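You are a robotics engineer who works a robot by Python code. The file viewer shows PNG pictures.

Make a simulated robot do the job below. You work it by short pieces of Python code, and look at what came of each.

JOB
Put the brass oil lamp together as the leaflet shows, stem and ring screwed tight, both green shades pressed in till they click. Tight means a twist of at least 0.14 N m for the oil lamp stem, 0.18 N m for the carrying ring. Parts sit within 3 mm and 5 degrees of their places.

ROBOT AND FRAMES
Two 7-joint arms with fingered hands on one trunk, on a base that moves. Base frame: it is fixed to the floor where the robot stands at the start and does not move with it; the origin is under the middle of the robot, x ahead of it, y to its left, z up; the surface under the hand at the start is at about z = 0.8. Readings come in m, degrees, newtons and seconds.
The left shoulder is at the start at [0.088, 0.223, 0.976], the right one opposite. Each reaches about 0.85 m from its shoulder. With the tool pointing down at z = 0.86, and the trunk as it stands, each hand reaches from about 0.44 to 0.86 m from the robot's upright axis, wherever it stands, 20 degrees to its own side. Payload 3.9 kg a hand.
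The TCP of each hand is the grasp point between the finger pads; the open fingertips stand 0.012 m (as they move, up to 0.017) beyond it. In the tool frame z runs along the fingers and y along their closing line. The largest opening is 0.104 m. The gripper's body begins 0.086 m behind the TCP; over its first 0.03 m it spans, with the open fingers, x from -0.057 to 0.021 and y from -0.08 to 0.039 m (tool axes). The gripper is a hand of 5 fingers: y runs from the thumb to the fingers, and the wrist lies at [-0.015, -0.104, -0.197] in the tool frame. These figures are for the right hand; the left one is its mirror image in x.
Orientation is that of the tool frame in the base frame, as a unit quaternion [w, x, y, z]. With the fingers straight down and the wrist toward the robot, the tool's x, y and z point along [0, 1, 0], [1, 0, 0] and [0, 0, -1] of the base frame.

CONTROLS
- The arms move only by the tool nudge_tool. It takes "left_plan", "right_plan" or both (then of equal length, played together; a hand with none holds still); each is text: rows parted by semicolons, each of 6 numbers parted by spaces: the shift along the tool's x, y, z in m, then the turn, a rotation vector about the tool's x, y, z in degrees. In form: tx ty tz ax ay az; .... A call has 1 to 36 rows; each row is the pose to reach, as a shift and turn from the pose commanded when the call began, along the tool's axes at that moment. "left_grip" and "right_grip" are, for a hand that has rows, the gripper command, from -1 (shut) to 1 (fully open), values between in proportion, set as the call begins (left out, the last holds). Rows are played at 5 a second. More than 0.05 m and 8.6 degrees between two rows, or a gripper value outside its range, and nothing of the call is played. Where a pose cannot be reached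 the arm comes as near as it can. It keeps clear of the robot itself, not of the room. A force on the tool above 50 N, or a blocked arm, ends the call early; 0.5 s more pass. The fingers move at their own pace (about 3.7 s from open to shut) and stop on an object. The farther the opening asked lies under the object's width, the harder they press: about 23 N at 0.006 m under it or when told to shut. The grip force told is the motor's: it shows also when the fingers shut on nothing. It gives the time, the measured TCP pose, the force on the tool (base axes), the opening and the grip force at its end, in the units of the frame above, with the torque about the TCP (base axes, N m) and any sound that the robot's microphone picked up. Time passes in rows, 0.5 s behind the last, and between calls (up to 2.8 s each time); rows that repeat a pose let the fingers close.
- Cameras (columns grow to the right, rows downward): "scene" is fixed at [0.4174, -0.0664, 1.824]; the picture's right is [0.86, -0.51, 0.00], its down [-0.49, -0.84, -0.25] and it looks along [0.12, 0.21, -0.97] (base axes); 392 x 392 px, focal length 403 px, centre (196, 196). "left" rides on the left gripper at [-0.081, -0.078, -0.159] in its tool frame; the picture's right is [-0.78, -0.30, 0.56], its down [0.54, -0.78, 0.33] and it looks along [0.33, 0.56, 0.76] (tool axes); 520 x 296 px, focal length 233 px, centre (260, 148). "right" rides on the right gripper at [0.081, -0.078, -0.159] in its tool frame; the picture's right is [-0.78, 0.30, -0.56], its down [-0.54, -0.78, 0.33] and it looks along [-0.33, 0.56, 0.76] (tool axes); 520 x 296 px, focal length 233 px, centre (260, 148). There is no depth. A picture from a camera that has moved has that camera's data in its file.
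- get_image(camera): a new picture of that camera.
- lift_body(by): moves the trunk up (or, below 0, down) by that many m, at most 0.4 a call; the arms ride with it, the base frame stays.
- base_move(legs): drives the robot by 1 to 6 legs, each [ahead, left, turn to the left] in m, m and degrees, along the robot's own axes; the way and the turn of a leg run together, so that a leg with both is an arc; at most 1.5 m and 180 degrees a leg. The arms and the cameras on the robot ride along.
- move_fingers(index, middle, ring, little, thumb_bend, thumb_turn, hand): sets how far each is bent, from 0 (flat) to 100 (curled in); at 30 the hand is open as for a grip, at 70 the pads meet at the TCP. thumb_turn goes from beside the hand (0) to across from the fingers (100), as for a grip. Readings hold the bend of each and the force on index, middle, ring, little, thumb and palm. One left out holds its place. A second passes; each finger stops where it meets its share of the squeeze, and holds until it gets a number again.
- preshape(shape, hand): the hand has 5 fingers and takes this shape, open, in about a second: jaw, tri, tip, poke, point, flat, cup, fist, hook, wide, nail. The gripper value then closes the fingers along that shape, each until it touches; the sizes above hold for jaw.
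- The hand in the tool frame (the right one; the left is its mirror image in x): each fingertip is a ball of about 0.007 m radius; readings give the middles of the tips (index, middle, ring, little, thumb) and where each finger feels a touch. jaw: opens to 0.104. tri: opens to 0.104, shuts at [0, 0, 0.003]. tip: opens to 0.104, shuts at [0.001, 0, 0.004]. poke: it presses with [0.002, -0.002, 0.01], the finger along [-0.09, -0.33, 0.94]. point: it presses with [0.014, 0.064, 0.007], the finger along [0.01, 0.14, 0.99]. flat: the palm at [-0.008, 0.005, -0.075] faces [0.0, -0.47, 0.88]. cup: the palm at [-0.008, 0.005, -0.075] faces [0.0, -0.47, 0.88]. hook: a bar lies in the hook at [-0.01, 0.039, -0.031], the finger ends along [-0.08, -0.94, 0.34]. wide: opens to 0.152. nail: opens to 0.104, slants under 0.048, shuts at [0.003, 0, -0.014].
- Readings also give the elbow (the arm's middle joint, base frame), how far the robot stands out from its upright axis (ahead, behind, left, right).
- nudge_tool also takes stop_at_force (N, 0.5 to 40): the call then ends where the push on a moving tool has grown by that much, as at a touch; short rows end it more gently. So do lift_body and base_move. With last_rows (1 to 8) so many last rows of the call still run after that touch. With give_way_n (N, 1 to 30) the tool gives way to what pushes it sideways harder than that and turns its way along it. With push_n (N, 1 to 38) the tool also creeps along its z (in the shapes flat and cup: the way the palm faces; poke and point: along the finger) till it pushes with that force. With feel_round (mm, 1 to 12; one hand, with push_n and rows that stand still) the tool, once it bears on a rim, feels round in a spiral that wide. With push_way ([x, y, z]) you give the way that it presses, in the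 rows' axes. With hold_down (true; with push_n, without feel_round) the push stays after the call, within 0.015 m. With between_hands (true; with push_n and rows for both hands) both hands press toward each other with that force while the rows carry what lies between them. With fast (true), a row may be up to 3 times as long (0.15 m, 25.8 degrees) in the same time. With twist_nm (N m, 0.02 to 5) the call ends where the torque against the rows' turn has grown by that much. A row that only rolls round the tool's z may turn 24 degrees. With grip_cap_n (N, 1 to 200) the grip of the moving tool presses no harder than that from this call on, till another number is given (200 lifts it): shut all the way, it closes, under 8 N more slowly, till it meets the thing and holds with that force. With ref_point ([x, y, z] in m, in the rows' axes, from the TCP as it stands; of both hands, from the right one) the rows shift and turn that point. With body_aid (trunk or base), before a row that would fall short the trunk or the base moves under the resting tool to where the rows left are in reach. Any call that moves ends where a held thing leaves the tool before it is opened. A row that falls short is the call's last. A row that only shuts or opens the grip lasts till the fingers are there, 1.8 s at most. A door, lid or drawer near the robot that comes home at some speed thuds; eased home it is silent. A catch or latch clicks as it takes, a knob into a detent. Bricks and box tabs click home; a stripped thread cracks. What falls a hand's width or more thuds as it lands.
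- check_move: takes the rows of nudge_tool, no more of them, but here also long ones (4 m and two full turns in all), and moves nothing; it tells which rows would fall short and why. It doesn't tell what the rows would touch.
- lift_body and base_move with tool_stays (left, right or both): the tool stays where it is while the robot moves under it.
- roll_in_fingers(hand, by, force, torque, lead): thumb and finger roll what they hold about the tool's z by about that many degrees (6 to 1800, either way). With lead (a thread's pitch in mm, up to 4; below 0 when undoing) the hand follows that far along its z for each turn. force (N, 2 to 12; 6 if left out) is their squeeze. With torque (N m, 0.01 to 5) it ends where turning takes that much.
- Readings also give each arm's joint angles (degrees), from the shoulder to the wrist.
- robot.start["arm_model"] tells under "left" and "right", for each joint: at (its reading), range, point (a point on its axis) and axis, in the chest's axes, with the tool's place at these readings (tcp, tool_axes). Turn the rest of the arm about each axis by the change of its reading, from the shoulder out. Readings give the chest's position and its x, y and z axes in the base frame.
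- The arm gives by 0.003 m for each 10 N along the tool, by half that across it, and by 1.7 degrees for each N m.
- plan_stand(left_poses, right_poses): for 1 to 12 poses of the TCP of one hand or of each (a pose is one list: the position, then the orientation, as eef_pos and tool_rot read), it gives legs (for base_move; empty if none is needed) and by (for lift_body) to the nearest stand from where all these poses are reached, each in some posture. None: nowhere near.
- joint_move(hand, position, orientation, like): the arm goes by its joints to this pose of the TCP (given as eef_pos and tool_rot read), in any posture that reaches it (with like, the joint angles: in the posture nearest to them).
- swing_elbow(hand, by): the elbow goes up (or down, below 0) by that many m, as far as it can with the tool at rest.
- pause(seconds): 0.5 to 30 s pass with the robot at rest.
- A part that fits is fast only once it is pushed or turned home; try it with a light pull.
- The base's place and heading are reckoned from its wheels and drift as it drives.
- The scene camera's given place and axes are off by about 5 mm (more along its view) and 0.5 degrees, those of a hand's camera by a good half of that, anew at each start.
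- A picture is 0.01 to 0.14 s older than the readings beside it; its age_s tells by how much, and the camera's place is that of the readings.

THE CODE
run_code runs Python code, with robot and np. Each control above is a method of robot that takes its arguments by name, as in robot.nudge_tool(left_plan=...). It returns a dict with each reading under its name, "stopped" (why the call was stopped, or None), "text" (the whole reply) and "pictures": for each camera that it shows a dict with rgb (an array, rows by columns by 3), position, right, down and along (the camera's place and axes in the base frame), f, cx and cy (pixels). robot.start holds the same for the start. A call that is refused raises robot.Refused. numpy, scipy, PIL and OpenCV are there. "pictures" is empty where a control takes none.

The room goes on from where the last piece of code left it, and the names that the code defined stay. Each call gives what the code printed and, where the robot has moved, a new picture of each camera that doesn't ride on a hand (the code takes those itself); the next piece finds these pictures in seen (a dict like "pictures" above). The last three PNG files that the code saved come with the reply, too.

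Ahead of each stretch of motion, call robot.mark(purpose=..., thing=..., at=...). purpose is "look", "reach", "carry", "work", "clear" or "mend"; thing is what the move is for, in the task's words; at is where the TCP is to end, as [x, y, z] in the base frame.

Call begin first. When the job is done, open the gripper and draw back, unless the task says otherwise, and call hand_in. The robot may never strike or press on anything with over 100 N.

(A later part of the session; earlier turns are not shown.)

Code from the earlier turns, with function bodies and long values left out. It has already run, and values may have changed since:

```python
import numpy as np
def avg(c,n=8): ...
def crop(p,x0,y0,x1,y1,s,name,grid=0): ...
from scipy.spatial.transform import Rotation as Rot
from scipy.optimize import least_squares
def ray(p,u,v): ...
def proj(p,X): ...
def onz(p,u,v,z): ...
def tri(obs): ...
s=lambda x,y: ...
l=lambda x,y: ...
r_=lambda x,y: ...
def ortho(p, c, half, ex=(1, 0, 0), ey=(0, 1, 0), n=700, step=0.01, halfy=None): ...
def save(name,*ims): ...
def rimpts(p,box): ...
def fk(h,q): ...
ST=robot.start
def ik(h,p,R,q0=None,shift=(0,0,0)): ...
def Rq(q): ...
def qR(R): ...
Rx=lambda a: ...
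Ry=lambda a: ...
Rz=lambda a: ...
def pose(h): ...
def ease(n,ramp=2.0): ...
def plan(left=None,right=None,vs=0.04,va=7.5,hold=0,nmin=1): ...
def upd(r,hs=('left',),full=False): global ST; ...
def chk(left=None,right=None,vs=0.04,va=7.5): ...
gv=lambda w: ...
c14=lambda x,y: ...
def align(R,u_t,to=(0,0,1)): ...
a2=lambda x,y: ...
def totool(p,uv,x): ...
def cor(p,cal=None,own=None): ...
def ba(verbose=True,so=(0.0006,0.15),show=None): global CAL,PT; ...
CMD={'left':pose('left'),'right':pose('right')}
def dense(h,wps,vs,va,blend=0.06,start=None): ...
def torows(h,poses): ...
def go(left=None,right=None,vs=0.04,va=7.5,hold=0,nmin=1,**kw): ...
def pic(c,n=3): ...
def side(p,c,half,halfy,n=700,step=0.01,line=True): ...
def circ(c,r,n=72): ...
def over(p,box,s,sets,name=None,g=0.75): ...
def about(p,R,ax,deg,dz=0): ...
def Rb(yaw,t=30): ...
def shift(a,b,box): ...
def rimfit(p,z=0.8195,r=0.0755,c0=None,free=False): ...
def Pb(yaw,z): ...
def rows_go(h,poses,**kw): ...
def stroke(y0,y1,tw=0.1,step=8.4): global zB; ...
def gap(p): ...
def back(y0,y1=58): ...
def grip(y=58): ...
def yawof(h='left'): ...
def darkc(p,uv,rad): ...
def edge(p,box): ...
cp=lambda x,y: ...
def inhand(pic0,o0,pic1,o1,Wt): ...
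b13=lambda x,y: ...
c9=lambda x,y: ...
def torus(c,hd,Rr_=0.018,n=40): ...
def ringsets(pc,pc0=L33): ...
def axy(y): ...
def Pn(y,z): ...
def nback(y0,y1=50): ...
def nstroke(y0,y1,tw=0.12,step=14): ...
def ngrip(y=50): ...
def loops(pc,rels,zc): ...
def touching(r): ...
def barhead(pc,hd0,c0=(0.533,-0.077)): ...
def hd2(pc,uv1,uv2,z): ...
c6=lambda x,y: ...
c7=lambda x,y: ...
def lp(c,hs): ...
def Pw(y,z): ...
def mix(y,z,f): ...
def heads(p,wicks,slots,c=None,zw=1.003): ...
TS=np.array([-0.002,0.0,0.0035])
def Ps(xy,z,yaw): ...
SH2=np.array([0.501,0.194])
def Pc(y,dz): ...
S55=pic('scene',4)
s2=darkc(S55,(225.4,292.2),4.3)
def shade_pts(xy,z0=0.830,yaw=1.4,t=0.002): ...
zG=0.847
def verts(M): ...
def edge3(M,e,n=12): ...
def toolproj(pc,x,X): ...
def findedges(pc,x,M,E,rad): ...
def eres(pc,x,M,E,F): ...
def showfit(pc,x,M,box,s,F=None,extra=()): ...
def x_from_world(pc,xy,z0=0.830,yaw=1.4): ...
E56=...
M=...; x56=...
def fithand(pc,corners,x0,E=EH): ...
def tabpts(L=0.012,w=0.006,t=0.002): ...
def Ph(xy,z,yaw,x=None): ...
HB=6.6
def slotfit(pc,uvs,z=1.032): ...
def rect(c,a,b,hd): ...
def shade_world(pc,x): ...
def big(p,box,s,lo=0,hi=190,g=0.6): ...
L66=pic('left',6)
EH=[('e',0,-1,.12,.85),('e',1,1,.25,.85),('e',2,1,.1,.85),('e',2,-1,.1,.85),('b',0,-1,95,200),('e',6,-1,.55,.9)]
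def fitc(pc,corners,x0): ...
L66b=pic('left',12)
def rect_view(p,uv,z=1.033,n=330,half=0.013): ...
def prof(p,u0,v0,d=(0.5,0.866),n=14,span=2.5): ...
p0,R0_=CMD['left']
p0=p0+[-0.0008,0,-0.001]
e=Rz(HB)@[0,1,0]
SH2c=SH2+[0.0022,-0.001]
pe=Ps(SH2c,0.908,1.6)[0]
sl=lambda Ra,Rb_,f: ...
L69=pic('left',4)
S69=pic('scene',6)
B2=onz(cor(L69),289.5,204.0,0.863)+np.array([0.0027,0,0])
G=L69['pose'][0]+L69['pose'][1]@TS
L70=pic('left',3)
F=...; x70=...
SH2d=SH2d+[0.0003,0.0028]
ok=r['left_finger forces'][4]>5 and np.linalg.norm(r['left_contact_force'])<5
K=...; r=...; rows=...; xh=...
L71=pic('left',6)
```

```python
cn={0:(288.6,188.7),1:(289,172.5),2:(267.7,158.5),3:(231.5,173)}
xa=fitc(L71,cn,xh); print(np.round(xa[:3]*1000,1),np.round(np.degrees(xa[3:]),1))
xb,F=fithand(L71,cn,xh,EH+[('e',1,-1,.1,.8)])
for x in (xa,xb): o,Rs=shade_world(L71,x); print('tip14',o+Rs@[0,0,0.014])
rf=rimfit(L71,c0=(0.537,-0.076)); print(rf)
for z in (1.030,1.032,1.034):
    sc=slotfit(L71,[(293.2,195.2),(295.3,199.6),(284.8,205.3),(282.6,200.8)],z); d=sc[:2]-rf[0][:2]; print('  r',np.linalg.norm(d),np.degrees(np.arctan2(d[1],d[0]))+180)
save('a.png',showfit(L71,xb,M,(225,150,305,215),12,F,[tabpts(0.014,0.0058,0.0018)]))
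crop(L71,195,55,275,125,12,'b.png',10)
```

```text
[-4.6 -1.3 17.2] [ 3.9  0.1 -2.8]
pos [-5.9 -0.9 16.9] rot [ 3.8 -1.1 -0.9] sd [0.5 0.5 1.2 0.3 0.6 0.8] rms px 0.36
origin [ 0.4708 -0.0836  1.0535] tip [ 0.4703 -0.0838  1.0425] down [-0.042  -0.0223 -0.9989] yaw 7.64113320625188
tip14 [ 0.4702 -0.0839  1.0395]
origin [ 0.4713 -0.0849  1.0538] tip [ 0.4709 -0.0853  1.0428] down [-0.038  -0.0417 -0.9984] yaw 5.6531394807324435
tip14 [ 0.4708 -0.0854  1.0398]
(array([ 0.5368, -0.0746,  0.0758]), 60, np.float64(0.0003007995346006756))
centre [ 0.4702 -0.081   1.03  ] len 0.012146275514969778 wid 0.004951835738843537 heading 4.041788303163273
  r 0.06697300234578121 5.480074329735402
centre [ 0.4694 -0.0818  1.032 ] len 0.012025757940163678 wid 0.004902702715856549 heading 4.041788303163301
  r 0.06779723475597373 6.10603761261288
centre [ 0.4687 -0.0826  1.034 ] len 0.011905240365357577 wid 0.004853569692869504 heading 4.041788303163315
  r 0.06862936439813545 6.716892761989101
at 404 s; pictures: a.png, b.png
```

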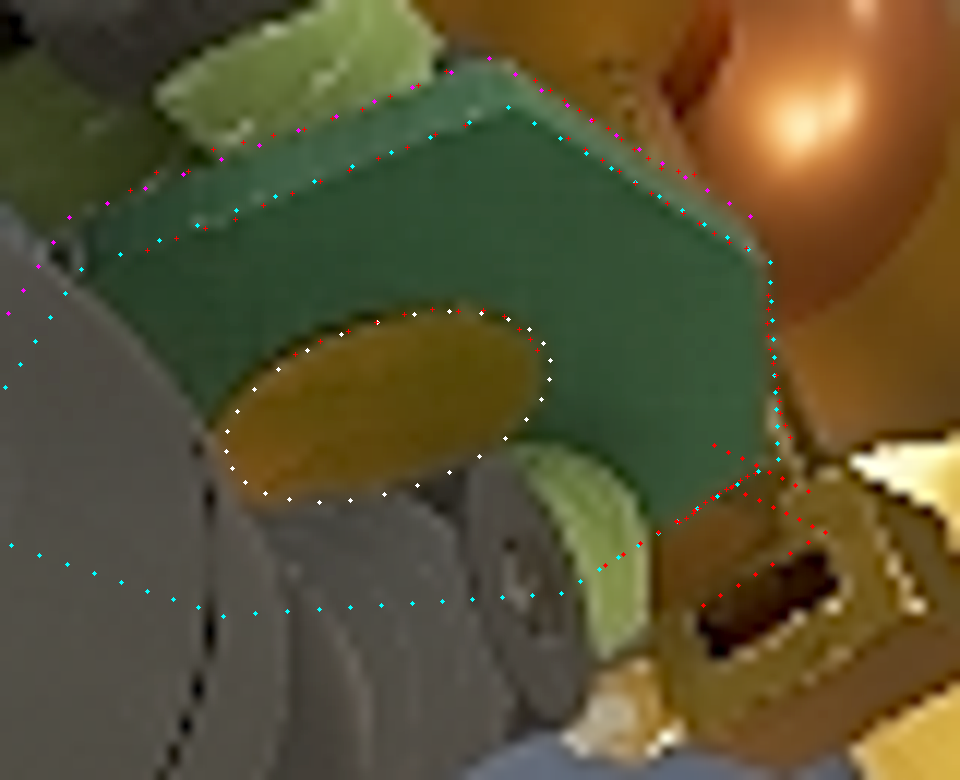

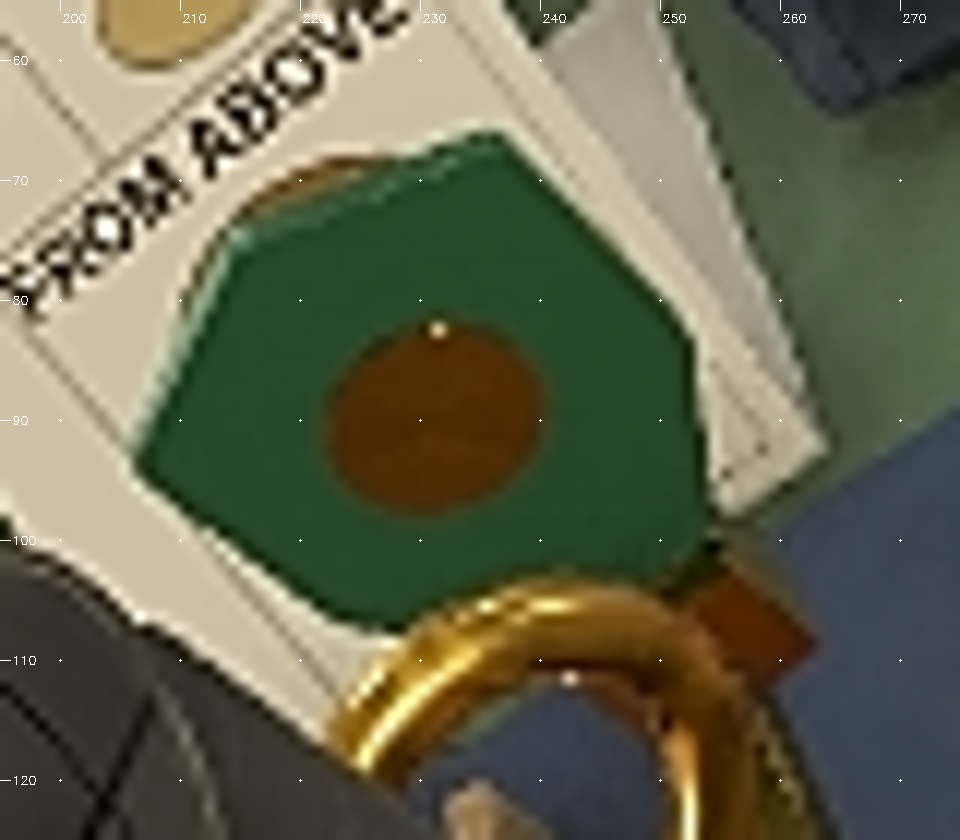

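```python
print(hd2(S55,s2,(282.4,247.8),1.032))
for z in (1.030,1.032,1.034): print(hd2(L71,(301.6,201),(255.4,101.6),z))
xh=0.6*xa+0.4*xb
o,Rs=shade_world(L71,xh); tipw=o+Rs@[0,0,0.014]; sc=onz(cor(L71),289.0,200.2,1.0335)
tipc=CMD['left'][0]+CMD['left'][1]@(xh[:3]+Rot.from_rotvec(xh[3:]).apply([0,0,0.014]))
SLN=tipc[:2]+(sc-tipw)[:2]; z0=tipc[2]+0.014; print(sc-tipw,SLN,z0)
z1=z0-(tipw[2]-1.0335)+0.0015
r=rows_go('left',[Ph(SLN,(z0+z1)/2,HB),Ph(SLN,z1,HB)])
L72=pic('left',8)
shade_world(L72,xh)
save('a.png',showfit(L72,xh,M,(225,150,305,215),12,None,[tabpts(0.014,0.0058,0.0018)]))
save('b.png',big(L66,(272,180,302,210),22),big(L72,(272,180,302,210),22,hi=150))
```

```text
(6.5, 0.1404, array([ 0.5373, -0.0763,  1.032 ]))
(6.5, 0.1446, array([ 0.5364, -0.0847,  1.03  ]))
(6.5, 0.1432, array([ 0.535 , -0.0854,  1.032 ]))
(6.5, 0.1418, array([ 0.5336, -0.0862,  1.034 ]))
origin [ 0.471  -0.0841  1.0536] tip [ 0.4705 -0.0844  1.0426] down [-0.0403 -0.0301 -0.9987] yaw 6.845513335558862
[-0.0016  0.002  -0.0062] [ 0.4679 -0.083 ] 1.0552797981535516
t 404.7 stopped: None {'left_touch': [[-0.0071, 0.0023, 0.0029], [0.0099, 0.0007, 0.0037], None, None, [0.0003, -0.0015, 0.0037]], 'right_still pressing with': 8, 'right_touch': [None, [-0.0095, 0.1068, -0.0153], None, None, None], "left joints allow a turn about the tool's z of": [150.0, -50.0]}
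  left [0.4664, -0.0769, 1.0649] [0.018, 0.677, 0.735, 0.026] F [0.0, 0.4, 0.0] T [0.01, 0.03, 0.0] w 0.0007 g 13.3 ff [6.4, 4.9, 0.1, 0.0, 11.2, 0.0] q [148.1, 3.9, -84.5, 87.6, 91.1, -98.9, 87.3]
   off mm [-1.1  1.2 -2.9] yaw 4.7
origin [ 0.4681 -0.0828  1.0485] tip [ 0.468  -0.0828  1.0375] down [-0.0018 -0.0007 -1.    ] yaw 6.821338462927486
at 405 s; pictures: scene, a.png, b.png
```

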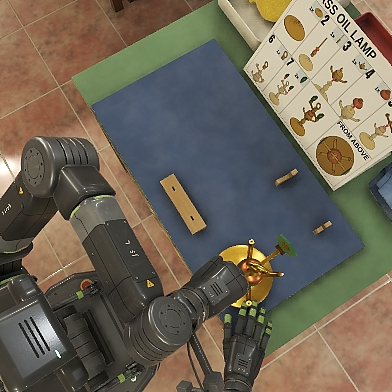

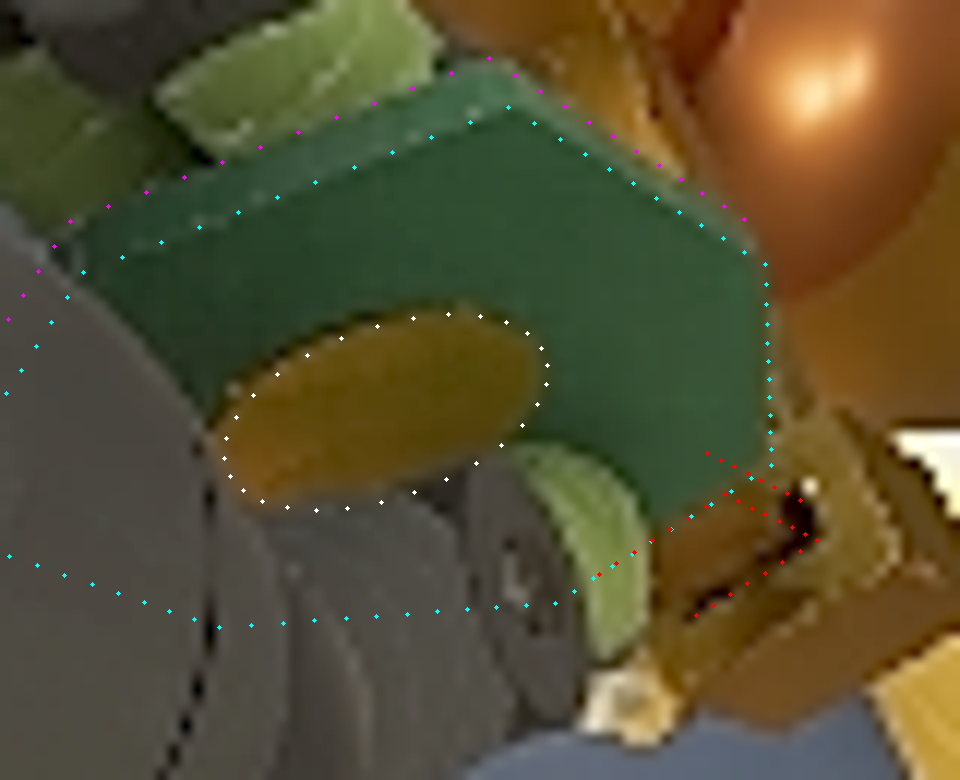

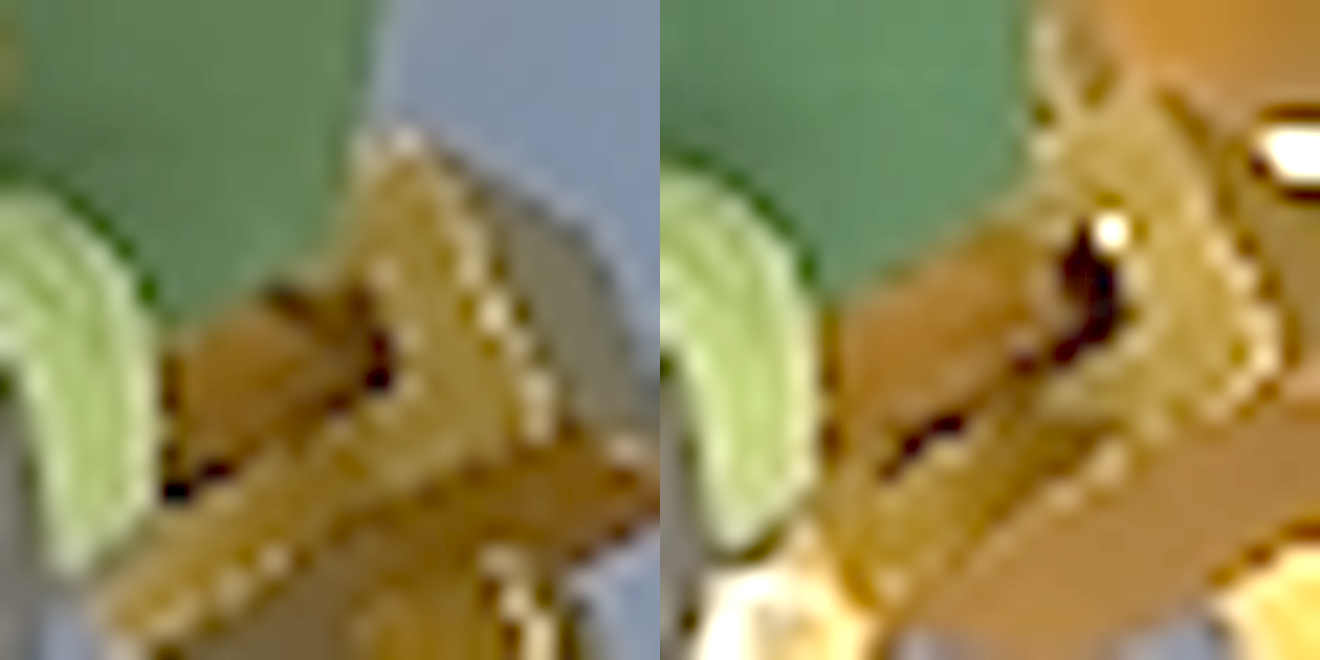

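```python
o,Rs=shade_world(L72,xh); tipw=o+Rs@[0,0,0.014]; sc=onz(cor(L72),287.2,196.6,1.0335); print(sc-tipw)
d=np.r_[np.clip((sc-tipw)[:2],-0.0008,0.0008),0]
R0_=CMD['left'][1]; pw=[float(v) for v in R0_.T@[0,0,-1]]
robot.mark(purpose='work',thing='second green shade',at=[float(x) for x in CMD['left'][0]-[0,0,0.015]])
pb=pose('left')[0]
r=upd(robot.nudge_tool(left_plan=torows('left',[(CMD['left'][0]+d,R0_)]*6),push_n=12,feel_round=2,push_way=pw),['left'])
print(pose('left')[0]-pb)
L73=pic('left',6)
shade_world(L73,xh)
save('a.png',showfit(L73,xh,M,(225,150,305,215),12))
```

```text
origin [ 0.4681 -0.0828  1.0485] tip [ 0.468  -0.0828  1.0375] down [-0.0018 -0.0007 -1.    ] yaw 6.821338462927486
[ 0.0004  0.0006 -0.001 ]
t 422.1 stopped: None {'left_mean force': [-0.22, -0.14, 4.73], 'left_touch': [[-0.0066, 0.0017, 0.0029], [0.0109, 0.0011, 0.0038], None, None, [0.0004, -0.0028, 0.0029]], 'right_mean force': [-0.04, -2.03, 7.8], 'right_still pressing with': 8, 'right_touch': [None, [-0.0099, 0.1067, -0.0153], None, None, None], "left joints allow a turn about the tool's z of": [150.0, -50.0], 'the left tool went since the first touch': [0.0006, -0.0007, 0.0007]}
  left [0.4695, -0.0783, 1.0621] [0.018, 0.677, 0.736, 0.026] F [0.7, 0.3, 0.3] T [0.01, 0.03, 0.0] w 0.0001 g 13.2 ff [6.3, 4.4, 0.0, 0.0, 10.6, 0.1] q [146.5, 3.7, -83.2, 87.6, 89.6, -100.1, 87.3]
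[ 0.0031 -0.0014 -0.0028]
origin [ 0.4699 -0.0848  1.0452] tip [ 0.4699 -0.0848  1.0342] down [-0.0028 -0.0015 -1.    ] yaw 6.805907938433146
at 422 s; pictures: scene, a.png
```

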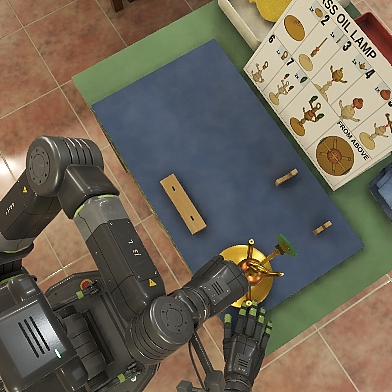

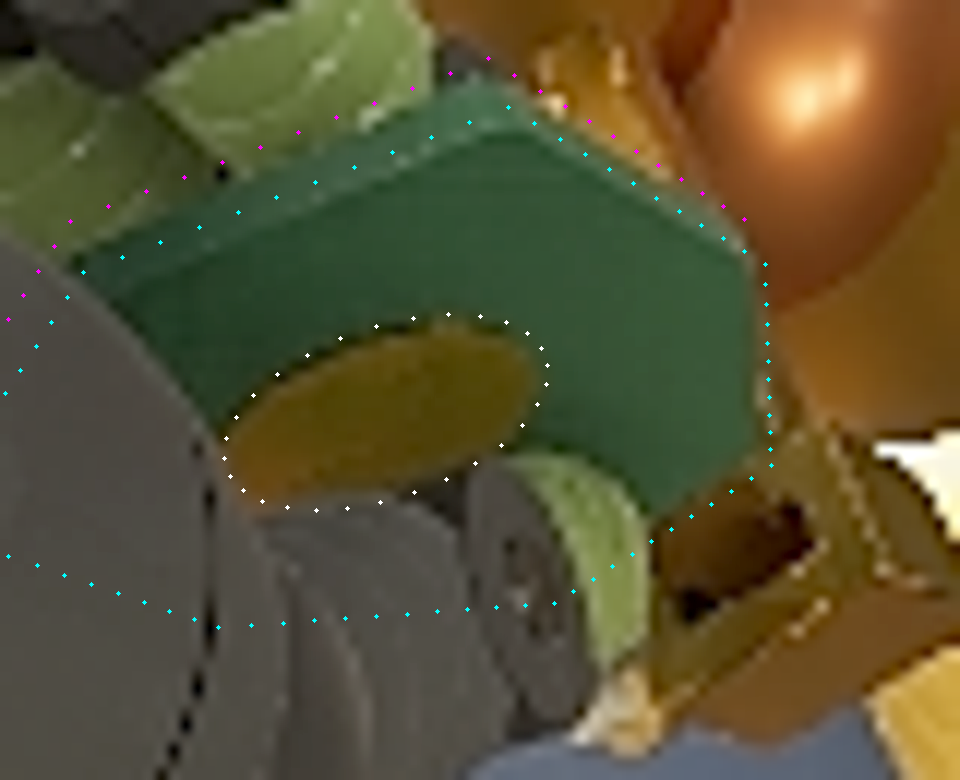

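```python
L73=pic('left',10)
cn={0:(287.8,187.7),1:(288,172.3),2:(267.3,160.2),3:(231,175.7)}
xa=fitc(L73,cn,xh); print(np.round(xa[:3]*1000,1),np.round(np.degrees(xa[3:]),1))
xb,F=fithand(L73,cn,xh,EH+[('e',1,-1,.1,.8)])
for x in (xa,xb):
    o,Rs=shade_world(L73,x); tipw=o+Rs@[0,0,0.014]; print('slot-tip',onz(cor(L73),287.2,197.0,tipw[2])-tipw)
save('a.png',showfit(L73,xb,M,(225,150,305,215),12,F,[tabpts(0.014,0.0058,0.0018)]))
def rv(p,uv,hi): return np.clip(rect_view(p,uv).astype(float)*hi,0,255).astype(np.uint8)
save('b.png',rv(L71,(289,200.2),1.3),rv(L72,(287.2,196.4),1.3),rv(L73,(287.2,197.0),1.3),rv(L66b,(284.4,197.9),1.1))
```

```text
[-4.3 -0.4 16.9] [ 1.4 -0.4 -3.7]
pos [-4.6 -0.2 17.3] rot [ 1.4 -0.3 -3.1] sd [0.5 0.5 1.1 0.3 0.6 0.7] rms px 0.33
origin [ 0.4705 -0.084   1.0454] tip [ 0.471  -0.0839  1.0344] down [ 0.0402  0.0033 -0.9992] yaw 8.446714699841454
slot-tip [-0.0017 -0.0008  0.    ]
origin [ 0.4708 -0.0842  1.0451] tip [ 0.4712 -0.0842  1.0341] down [ 0.039   0.0046 -0.9992] yaw 7.892083212767967
slot-tip [-0.0018 -0.0004  0.    ]
at 422 s; pictures: a.png, b.png
```

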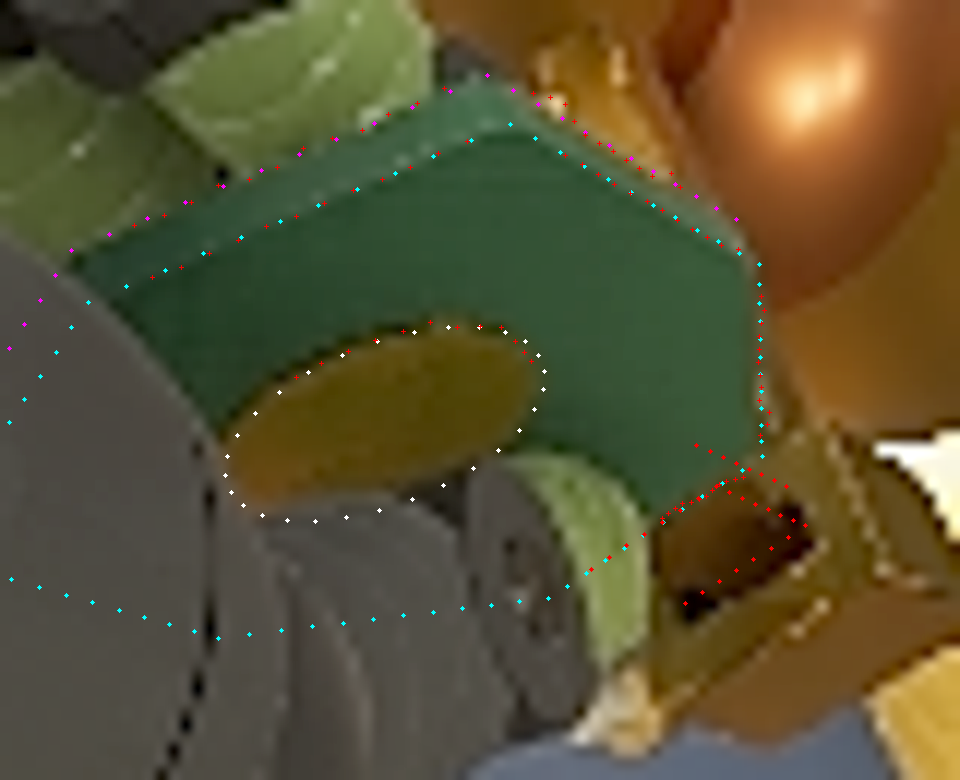

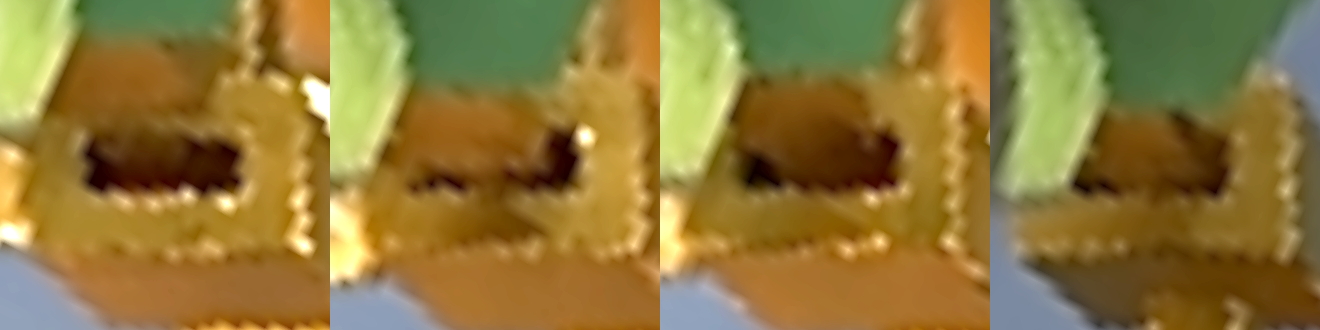

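```python
xh=(xa+xb)/2; CMD['left']=L73['pose']
tipc=CMD['left'][0]+CMD['left'][1]@(xh[:3]+Rot.from_rotvec(xh[3:]).apply([0,0,0.014]))
SLN=tipc[:2]+[-0.0021,-0.0006]; z0=tipc[2]+0.014
rows=[(CMD['left'][0]+[0,0,0.0015],CMD['left'][1]),Ph(SLN,z0+0.0018,HB),Ph(SLN,z0+0.001,HB)]+[Ph(SLN,z,HB) for z in np.arange(z0-0.0005,1.028,-0.0016)]
robot.mark(purpose='mend',thing='second green shade',at=[float(x) for x in Ph(SLN,1.032,HB)[0]])
r=rows_go('left',rows,stop_at_force=5)
L74=pic('left',10)
xb,F=fithand(L74,cn,xh,EH+[('e',1,-1,.1,.8)])
shade_world(L74,xb)
save('a.png',showfit(L74,xb,M,(225,150,305,215),12,F,[tabpts(0.014,0.0058,0.0018)]))
save('b.png',big(L66,(272,180,302,210),22),big(L74,(272,180,302,210),22,hi=150))
```

```text
t 425.4 stopped: stopped in row 14 (left hand): the force on the tool changed by as much as was asked; the commanded pose now lies on the row's line, as far along as the tool got {'left_touch': [[-0.0069, 0.0018, 0.0027], [0.0109, 0.0016, 0.0034], None, None, [-0.0001, -0.0032, 0.0033]], 'right_still pressing with': 8, 'right_touch': [None, [-0.0101, 0.1068, -0.015], None, None, None], "left joints allow a turn about the tool's z of": [150.0, -60.0], 'heard': 'snap', 'stopped in row 14 (left hand)': "the force on the tool changed by as much as was asked; the commanded pose now lies on the row's line, as far along as the tool got"}
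  left [0.4682, -0.0796, 1.0508] [0.007, 0.688, 0.726, 0.013] F [-0.8, -0.2, 1.0] T [0.0, 0.01, 0.01] w 0.0005 g 12.8 ff [5.9, 4.8, 0.0, 0.0, 11.2, 0.1] q [144.6, 4.3, -82.8, 88.5, 89.8, -99.4, 86.4]
   off mm [-0.6  0.7  4.9] yaw 3.1
pos [-5.1 -0.4 17.6] rot [ 1.5 -1.5 -4.5] sd [0.5 0.4 1.  0.4 0.6 0.8] rms px 0.46
origin [ 0.4692 -0.0834  1.0335] tip [ 0.4692 -0.0836  1.0225] down [ 0.0056 -0.0183 -0.9998] yaw 7.59787748759641
at 425 s; pictures: scene, a.png, b.png
```

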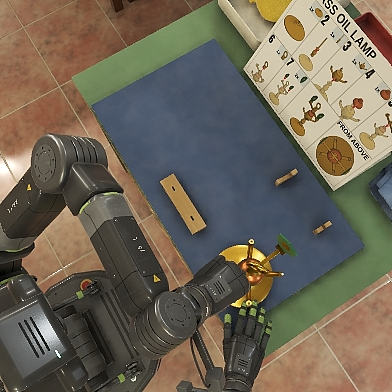

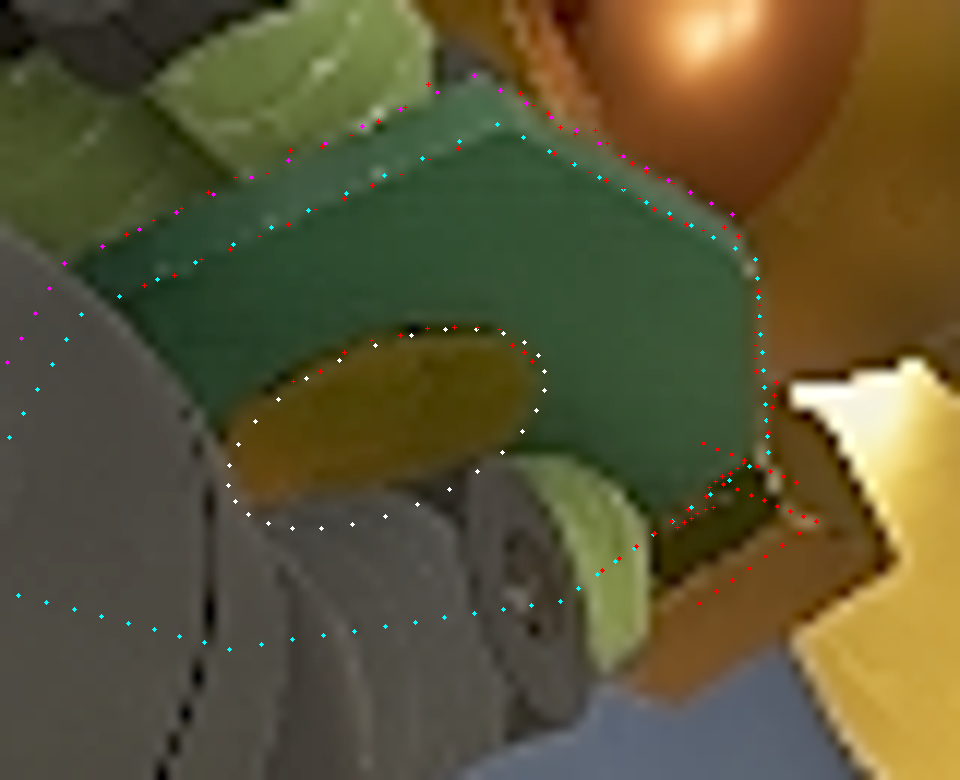

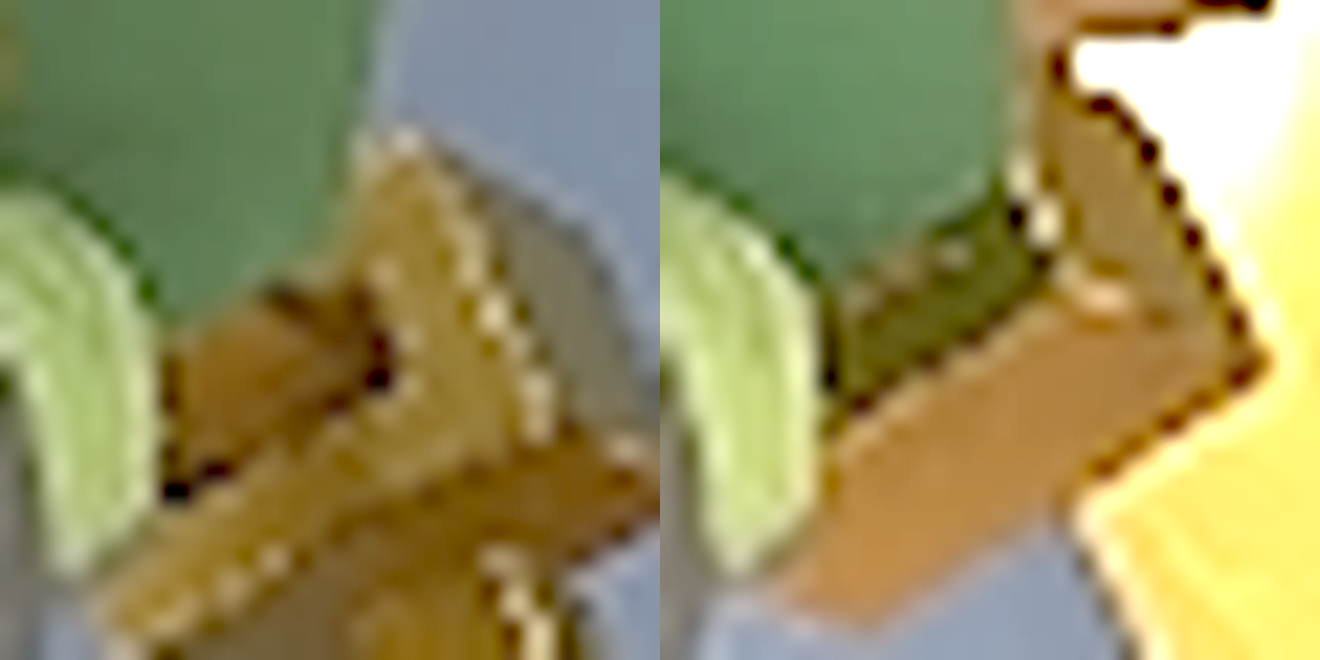

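```python
p0,R0_=L74['pose']; CMD['left']=(p0,R0_)
robot.mark(purpose='work',thing='second green shade',at=[float(x) for x in p0+[0,0,0.0025]])
r=rows_go('left',[(p0+[0,0,0.0012],R0_)]+[(p0+[-0.0002,0,0.0025],R0_)]*3)
L75=pic('left',8); S75=pic('scene',6)
save('a.png',big(L74,(272,180,302,210),22,hi=130),big(L75,(272,180,302,210),22,hi=130))
print(prof(L74,281.5,188.5,span=1.8)); print(prof(L75,281.5,188.5,span=1.8))
crop(L75,0,0,520,296,2,'b.png')
```

```text
t 426.3 stopped: None {'left_mean force': [1.15, 0.35, -3.79], 'left_touch': [[-0.0071, 0.0022, 0.0036], [0.0113, 0.001, 0.0029], None, None, [0.0001, -0.0022, 0.0031]], 'right_mean force': [-0.25, -1.89, 8.45], 'right_still pressing with': 8, 'right_touch': [None, [-0.0103, 0.1067, -0.0155], None, None, None], "left joints allow a turn about the tool's z of": [150.0, -60.0]}
  left [0.468, -0.0781, 1.0511] [0.007, 0.688, 0.726, 0.013] F [1.2, 0.4, -4.4] T [-0.03, 0.01, -0.01] w 0.0 g 12.6 ff [6.2, 4.7, 0.1, 0.0, 9.9, 0.0] q [144.7, 4.2, -82.7, 88.5, 90.0, -99.5, 86.4]
   off mm [-0.6  0.3 -2.5] yaw 3.1
[[32 32 32 33 34 36 37 39 43 41 33 29 29 29 29 29 30 42 66 79 81 81 81 82 83 84 84 85]
 [51 51 50 48 47 46 41 38 38 34 27 24 26 27 26 24 21 27 45 54 52 49 49 49 50 50 51 51]
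 [27 27 27 26 25 22 17 13 13 10  4  1  1  2  1  0  1  6 17 21 18 15 15 15 16 16 16 16]]
[[33 33 33 33 35 38 41 46 47 39 31 29 30 29 28 28 28 37 57 74 81 83 83 84 85 85 86 86]
 [52 52 51 49 48 47 45 44 42 33 25 25 27 27 26 24 21 25 39 50 53 52 51 51 51 51 52 52]
 [28 28 27 26 25 23 20 19 16  8  2  1  2  2  1  0  0  4 12 18 19 17 16 16 16 16 16 16]]
at 426 s; pictures: scene, a.png, b.png
```

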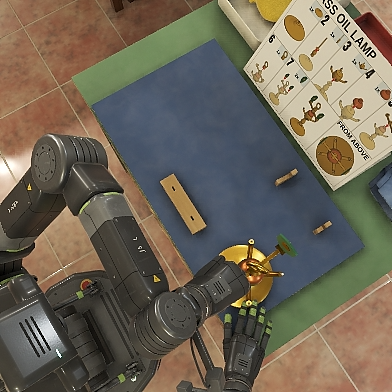

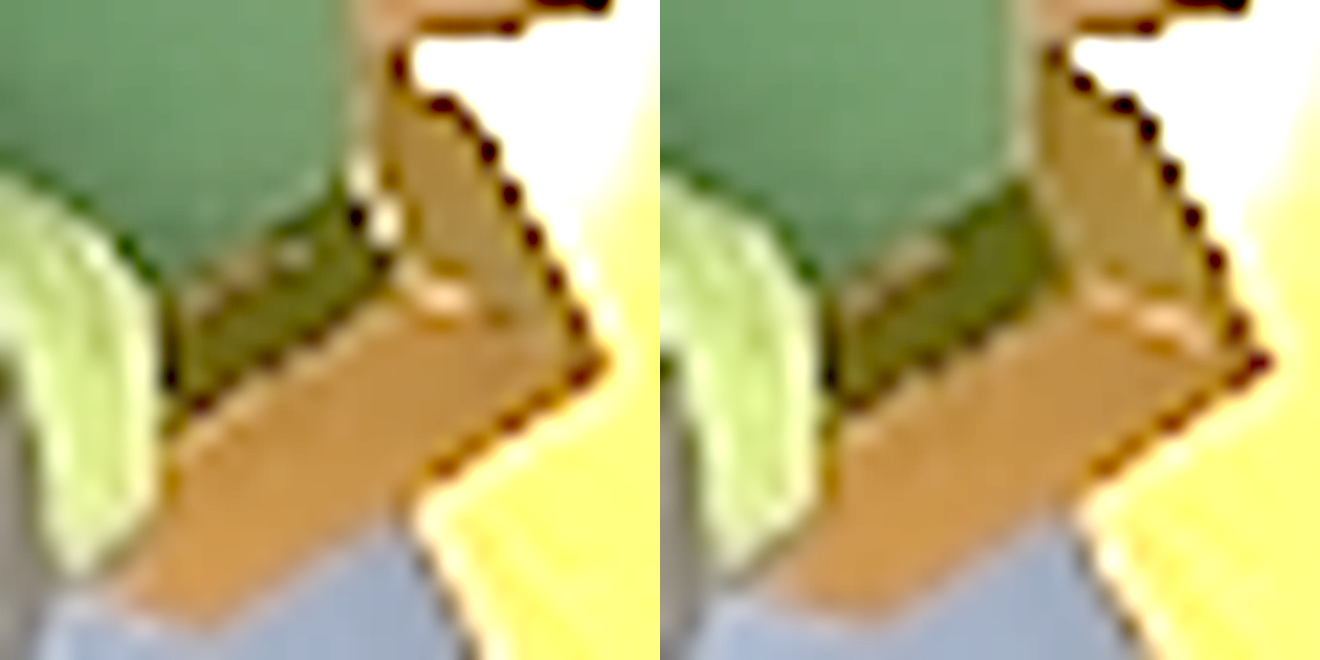

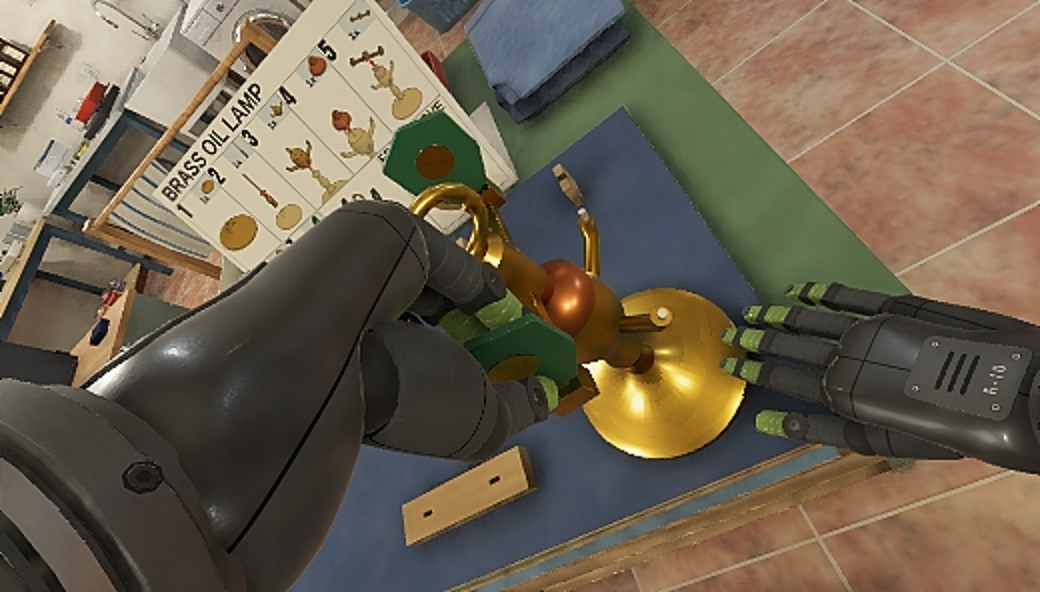

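```python
save('a.png',over(S69,(235,225,305,315),9,[]),over(S75,(235,225,305,315),9,[]))
print(pose('right'), ST['right_joint angles'], ST['right_elbow'], ST['right_fingertips'])
print(robot.start['right_eef_pos'],robot.start['left_eef_pos'])
```

```text
(array([ 0.4422, -0.1997,  0.7956]), array([[-0.6381,  0.7658,  0.0796],
       [ 0.7699,  0.6342,  0.0707],
       [ 0.0037,  0.1064, -0.9943]])) [94.6, 76.8, -76.7, 135.8, -106.2, 53.2, -156.0] [0.1811, -0.5364, 0.9644] [[0.0119, 0.0965, -0.0247], [-0.0107, 0.1059, -0.0198], [-0.0313, 0.097, -0.0238], [-0.0551, 0.0763, -0.038], [0.0398, 0.0574, -0.0474]]
[0.493, -0.1463, 1.1139] [0.5158, 0.2596, 1.1322]
at 426 s; pictures: a.png
```

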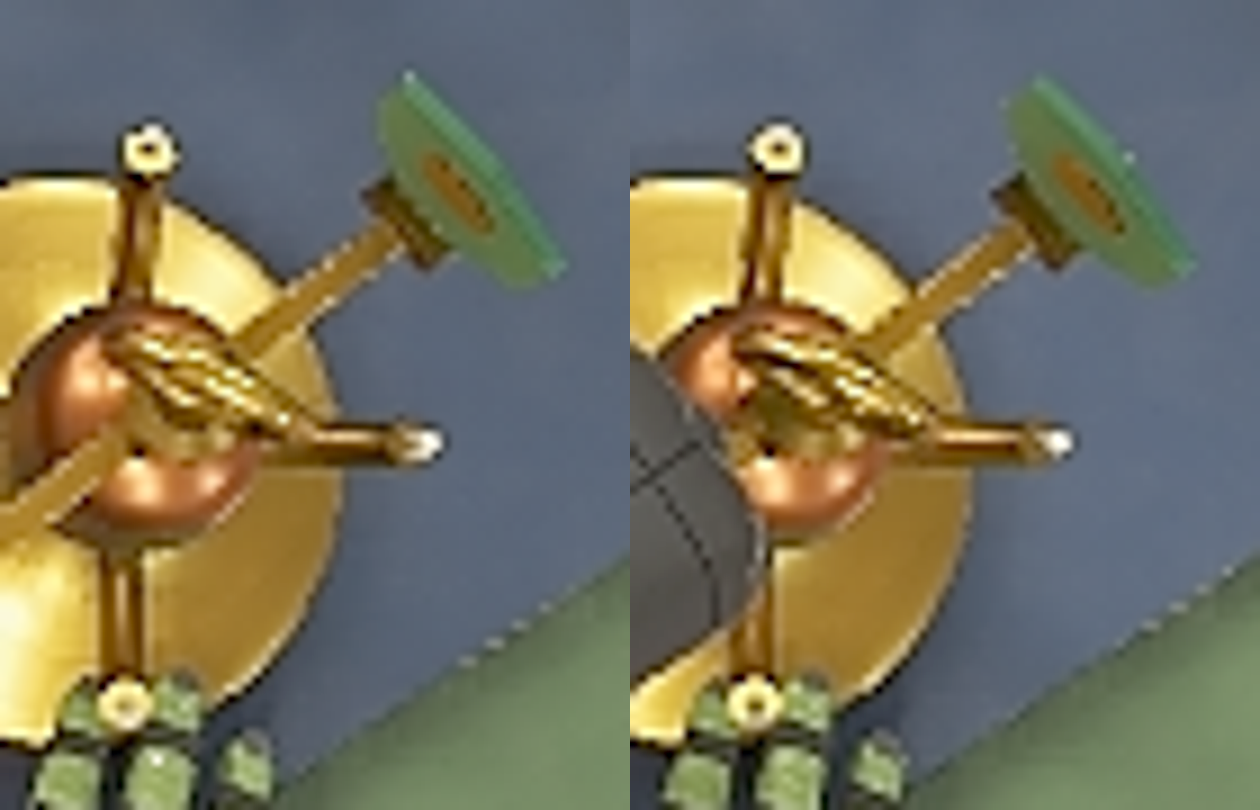

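```python
p0,R0_=CMD['left']; p0=p0+[0.0003,0,-0.0018]; e=Rz(HB)@[0,1,0]
KL=[p0+a*e+[b,0,c] for a,b,c in [(0,0,0),(0,0,0),(0,0,0.002),(0.012,0,0.008),(0.042,0,0.018),(0.085,0.002,0.03),(0.13,0.008,0.042),(0.175,0.018,0.053),(0.215,0.028,0.062),(0.24,0.034,0.067),(0.248,0.036,0.068)]]
CMD['right']=pose('right'); q0,RR=CMD['right']
KR=[q0+np.array(d) for d in [(0,0,0),(0,0,0),(0,0,0.003),(0,-0.002,0.012),(-0.001,-0.012,0.026),(-0.002,-0.03,0.042),(-0.003,-0.055,0.06),(-0.004,-0.08,0.077),(-0.005,-0.1,0.09),(-0.005,-0.114,0.098),(-0.005,-0.12,0.1)]]
pl=dict(left_plan=torows('left',[(k,R0_) for k in KL]),right_plan=torows('right',[(k,RR) for k in KR]))
t_=robot.check_move(**pl)['text']; print(t_)
if 'every row is in reach' in t_:
    robot.mark(purpose='clear',thing='oil lamp',at=[float(x) for x in KL[-1]])
    r=upd(robot.nudge_tool(**pl,left_grip=1),['left','right'])
    CMD['left']=(KL[-1],R0_); CMD['right']=(KR[-1],RR)
S76=pic('scene',8); R76=pic('right',4); L76=pic('left',4)
crop(S76,200,210,320,330,8,'a.png',10); crop(R76,0,0,520,296,2,'b.png'); crop(L76,0,0,520,296,2,'c.png')
```

```text
right hand would fall short: row 8, 9, 10, 11 (row 8: joint 7 at its end (1 is at the shoulder); short by 0.011 m and 1.0 degrees; another posture of the arm reaches the last pose; with body_aid the robot looks for a place from which the rows are in reach)
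left fingertips at the last pose, as now bent (base frame): [[0.485, 0.162, 1.115], [0.483, 0.178, 1.114], [0.478, 0.194, 1.118], [0.478, 0.21, 1.131], [0.469, 0.167, 1.115]]
right fingertips at the last pose, as now bent (base frame): [[0.503, -0.249, 0.925], [0.526, -0.259, 0.92], [0.533, -0.281, 0.924], [0.53, -0.313, 0.935], [0.454, -0.253, 0.944]]
at 426 s; pictures: scene, a.png, b.png, c.png
```

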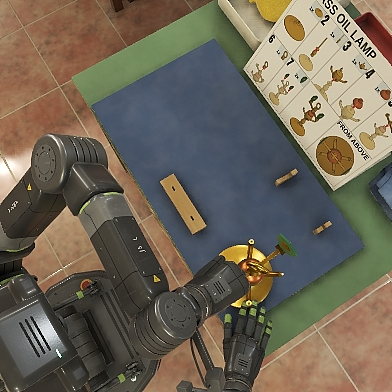

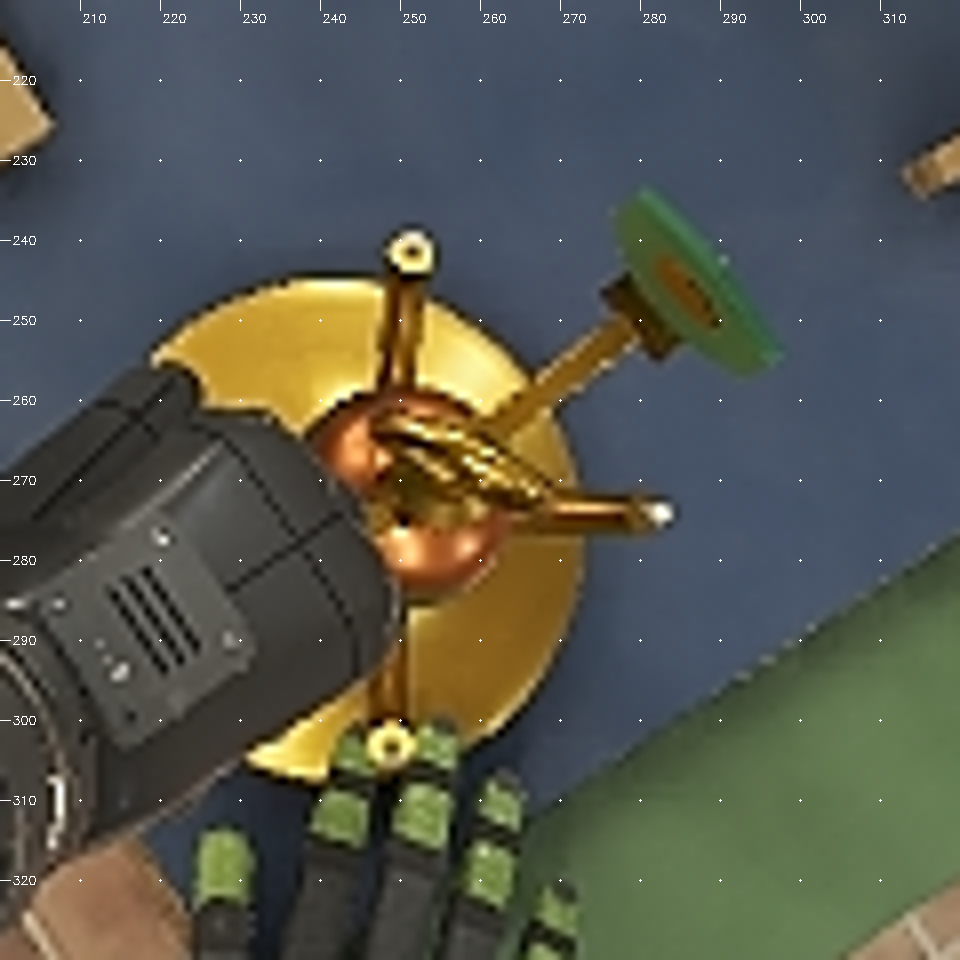

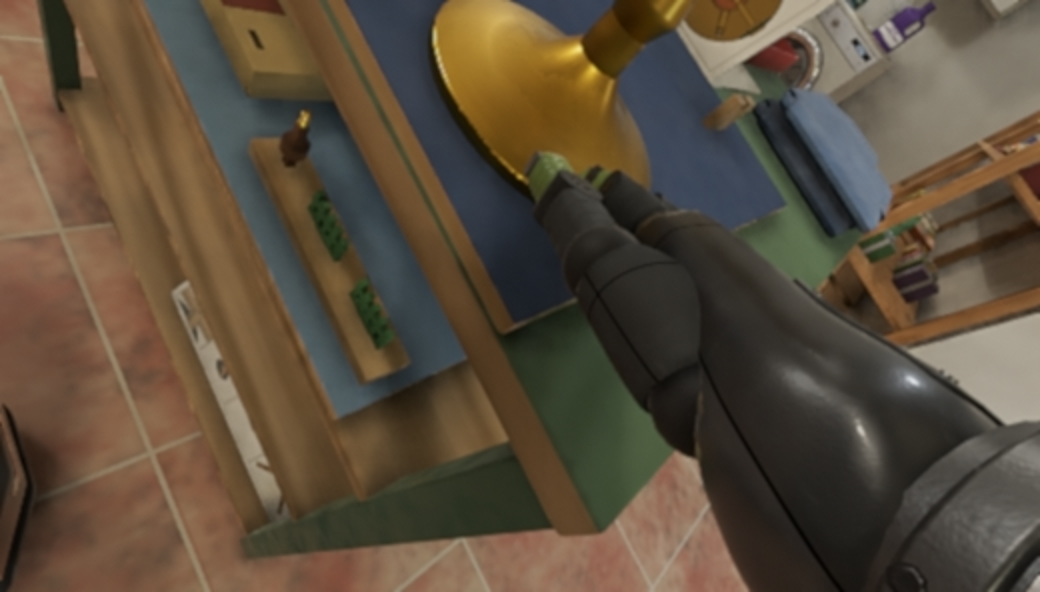

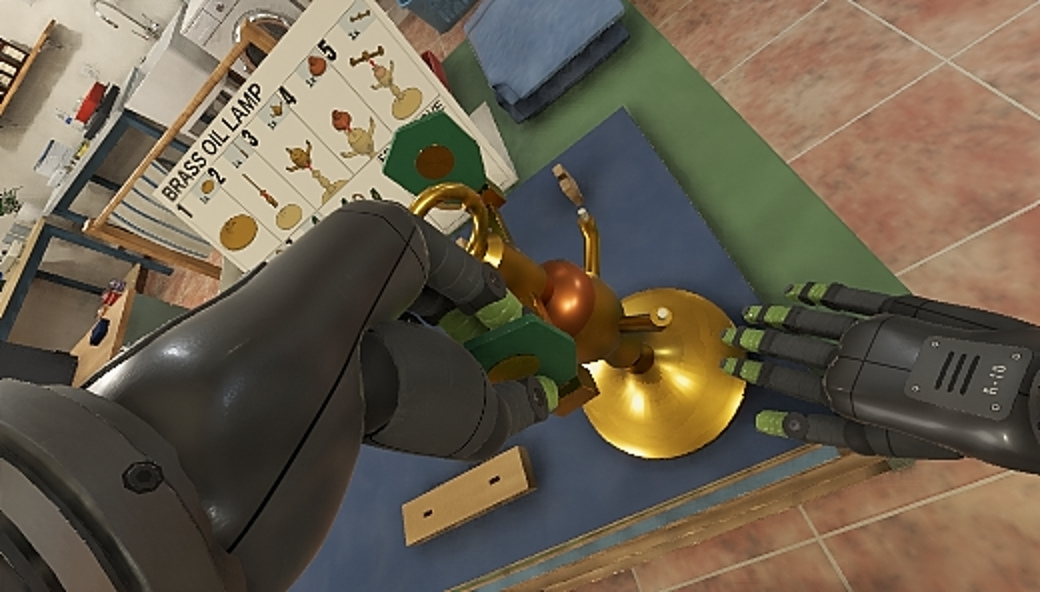

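```python
RRs=[Rz(-20*(q0[1]-k[1])/0.12)@RR for k in KR]
pl=dict(left_plan=torows('left',[(k,R0_) for k in KL]),right_plan=torows('right',list(zip(KR,RRs))))
t_=robot.check_move(**pl)['text']; print(t_)
if 'every row is in reach' in t_:
    robot.mark(purpose='clear',thing='oil lamp',at=[float(x) for x in KL[-1]])
    r=upd(robot.nudge_tool(**pl,left_grip=1),['left','right'])
    CMD['left']=(KL[-1],R0_); CMD['right']=(KR[-1],RRs[-1])
    S76=pic('scene',8); R76=pic('right',4); L76=pic('left',4)
    crop(S76,200,210,320,330,8,'a.png',10); crop(R76,0,0,520,296,2,'b.png'); crop(L76,0,0,520,296,2,'c.png')
```

```text
every row is in reach
left fingertips at the last pose, as now bent (base frame): [[0.485, 0.162, 1.115], [0.483, 0.178, 1.114], [0.478, 0.194, 1.118], [0.478, 0.21, 1.131], [0.469, 0.167, 1.115]]
right fingertips at the last pose, as now bent (base frame): [[0.522, -0.274, 0.925], [0.54, -0.292, 0.92], [0.539, -0.315, 0.925], [0.526, -0.344, 0.936], [0.475, -0.262, 0.944]]
t 429.0 stopped: None {"left joints allow a turn about the tool's z of": [120.0, -60.0], "right joints allow a turn about the tool's z of": [330.0, -10.0]}
  left [0.478, 0.168, 1.1193] [0.008, 0.688, 0.726, 0.012] F [0.6, 0.3, -0.7] T [0.01, -0.02, -0.01] w 0.1008 g 0.0 ff [0.0, 0.0, 0.0, 0.0, 0.1, 0.0] q [146.2, 40.1, -76.4, 99.2, 92.7, -106.2, 61.6]
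  right [0.4383, -0.3159, 0.8944] [0.023, 0.574, 0.818, 0.028] F [0.5, -0.2, -0.4] T [-0.03, 0.01, 0.04] w 0.0001 g 0.1 ff [0.0, 0.0, 0.0, 0.0, 0.0, 0.0] q [105.3, 89.5, -65.7, 130.0, -90.3, 70.0, -156.8]
at 429 s; pictures: scene, a.png, b.png, c.png
```

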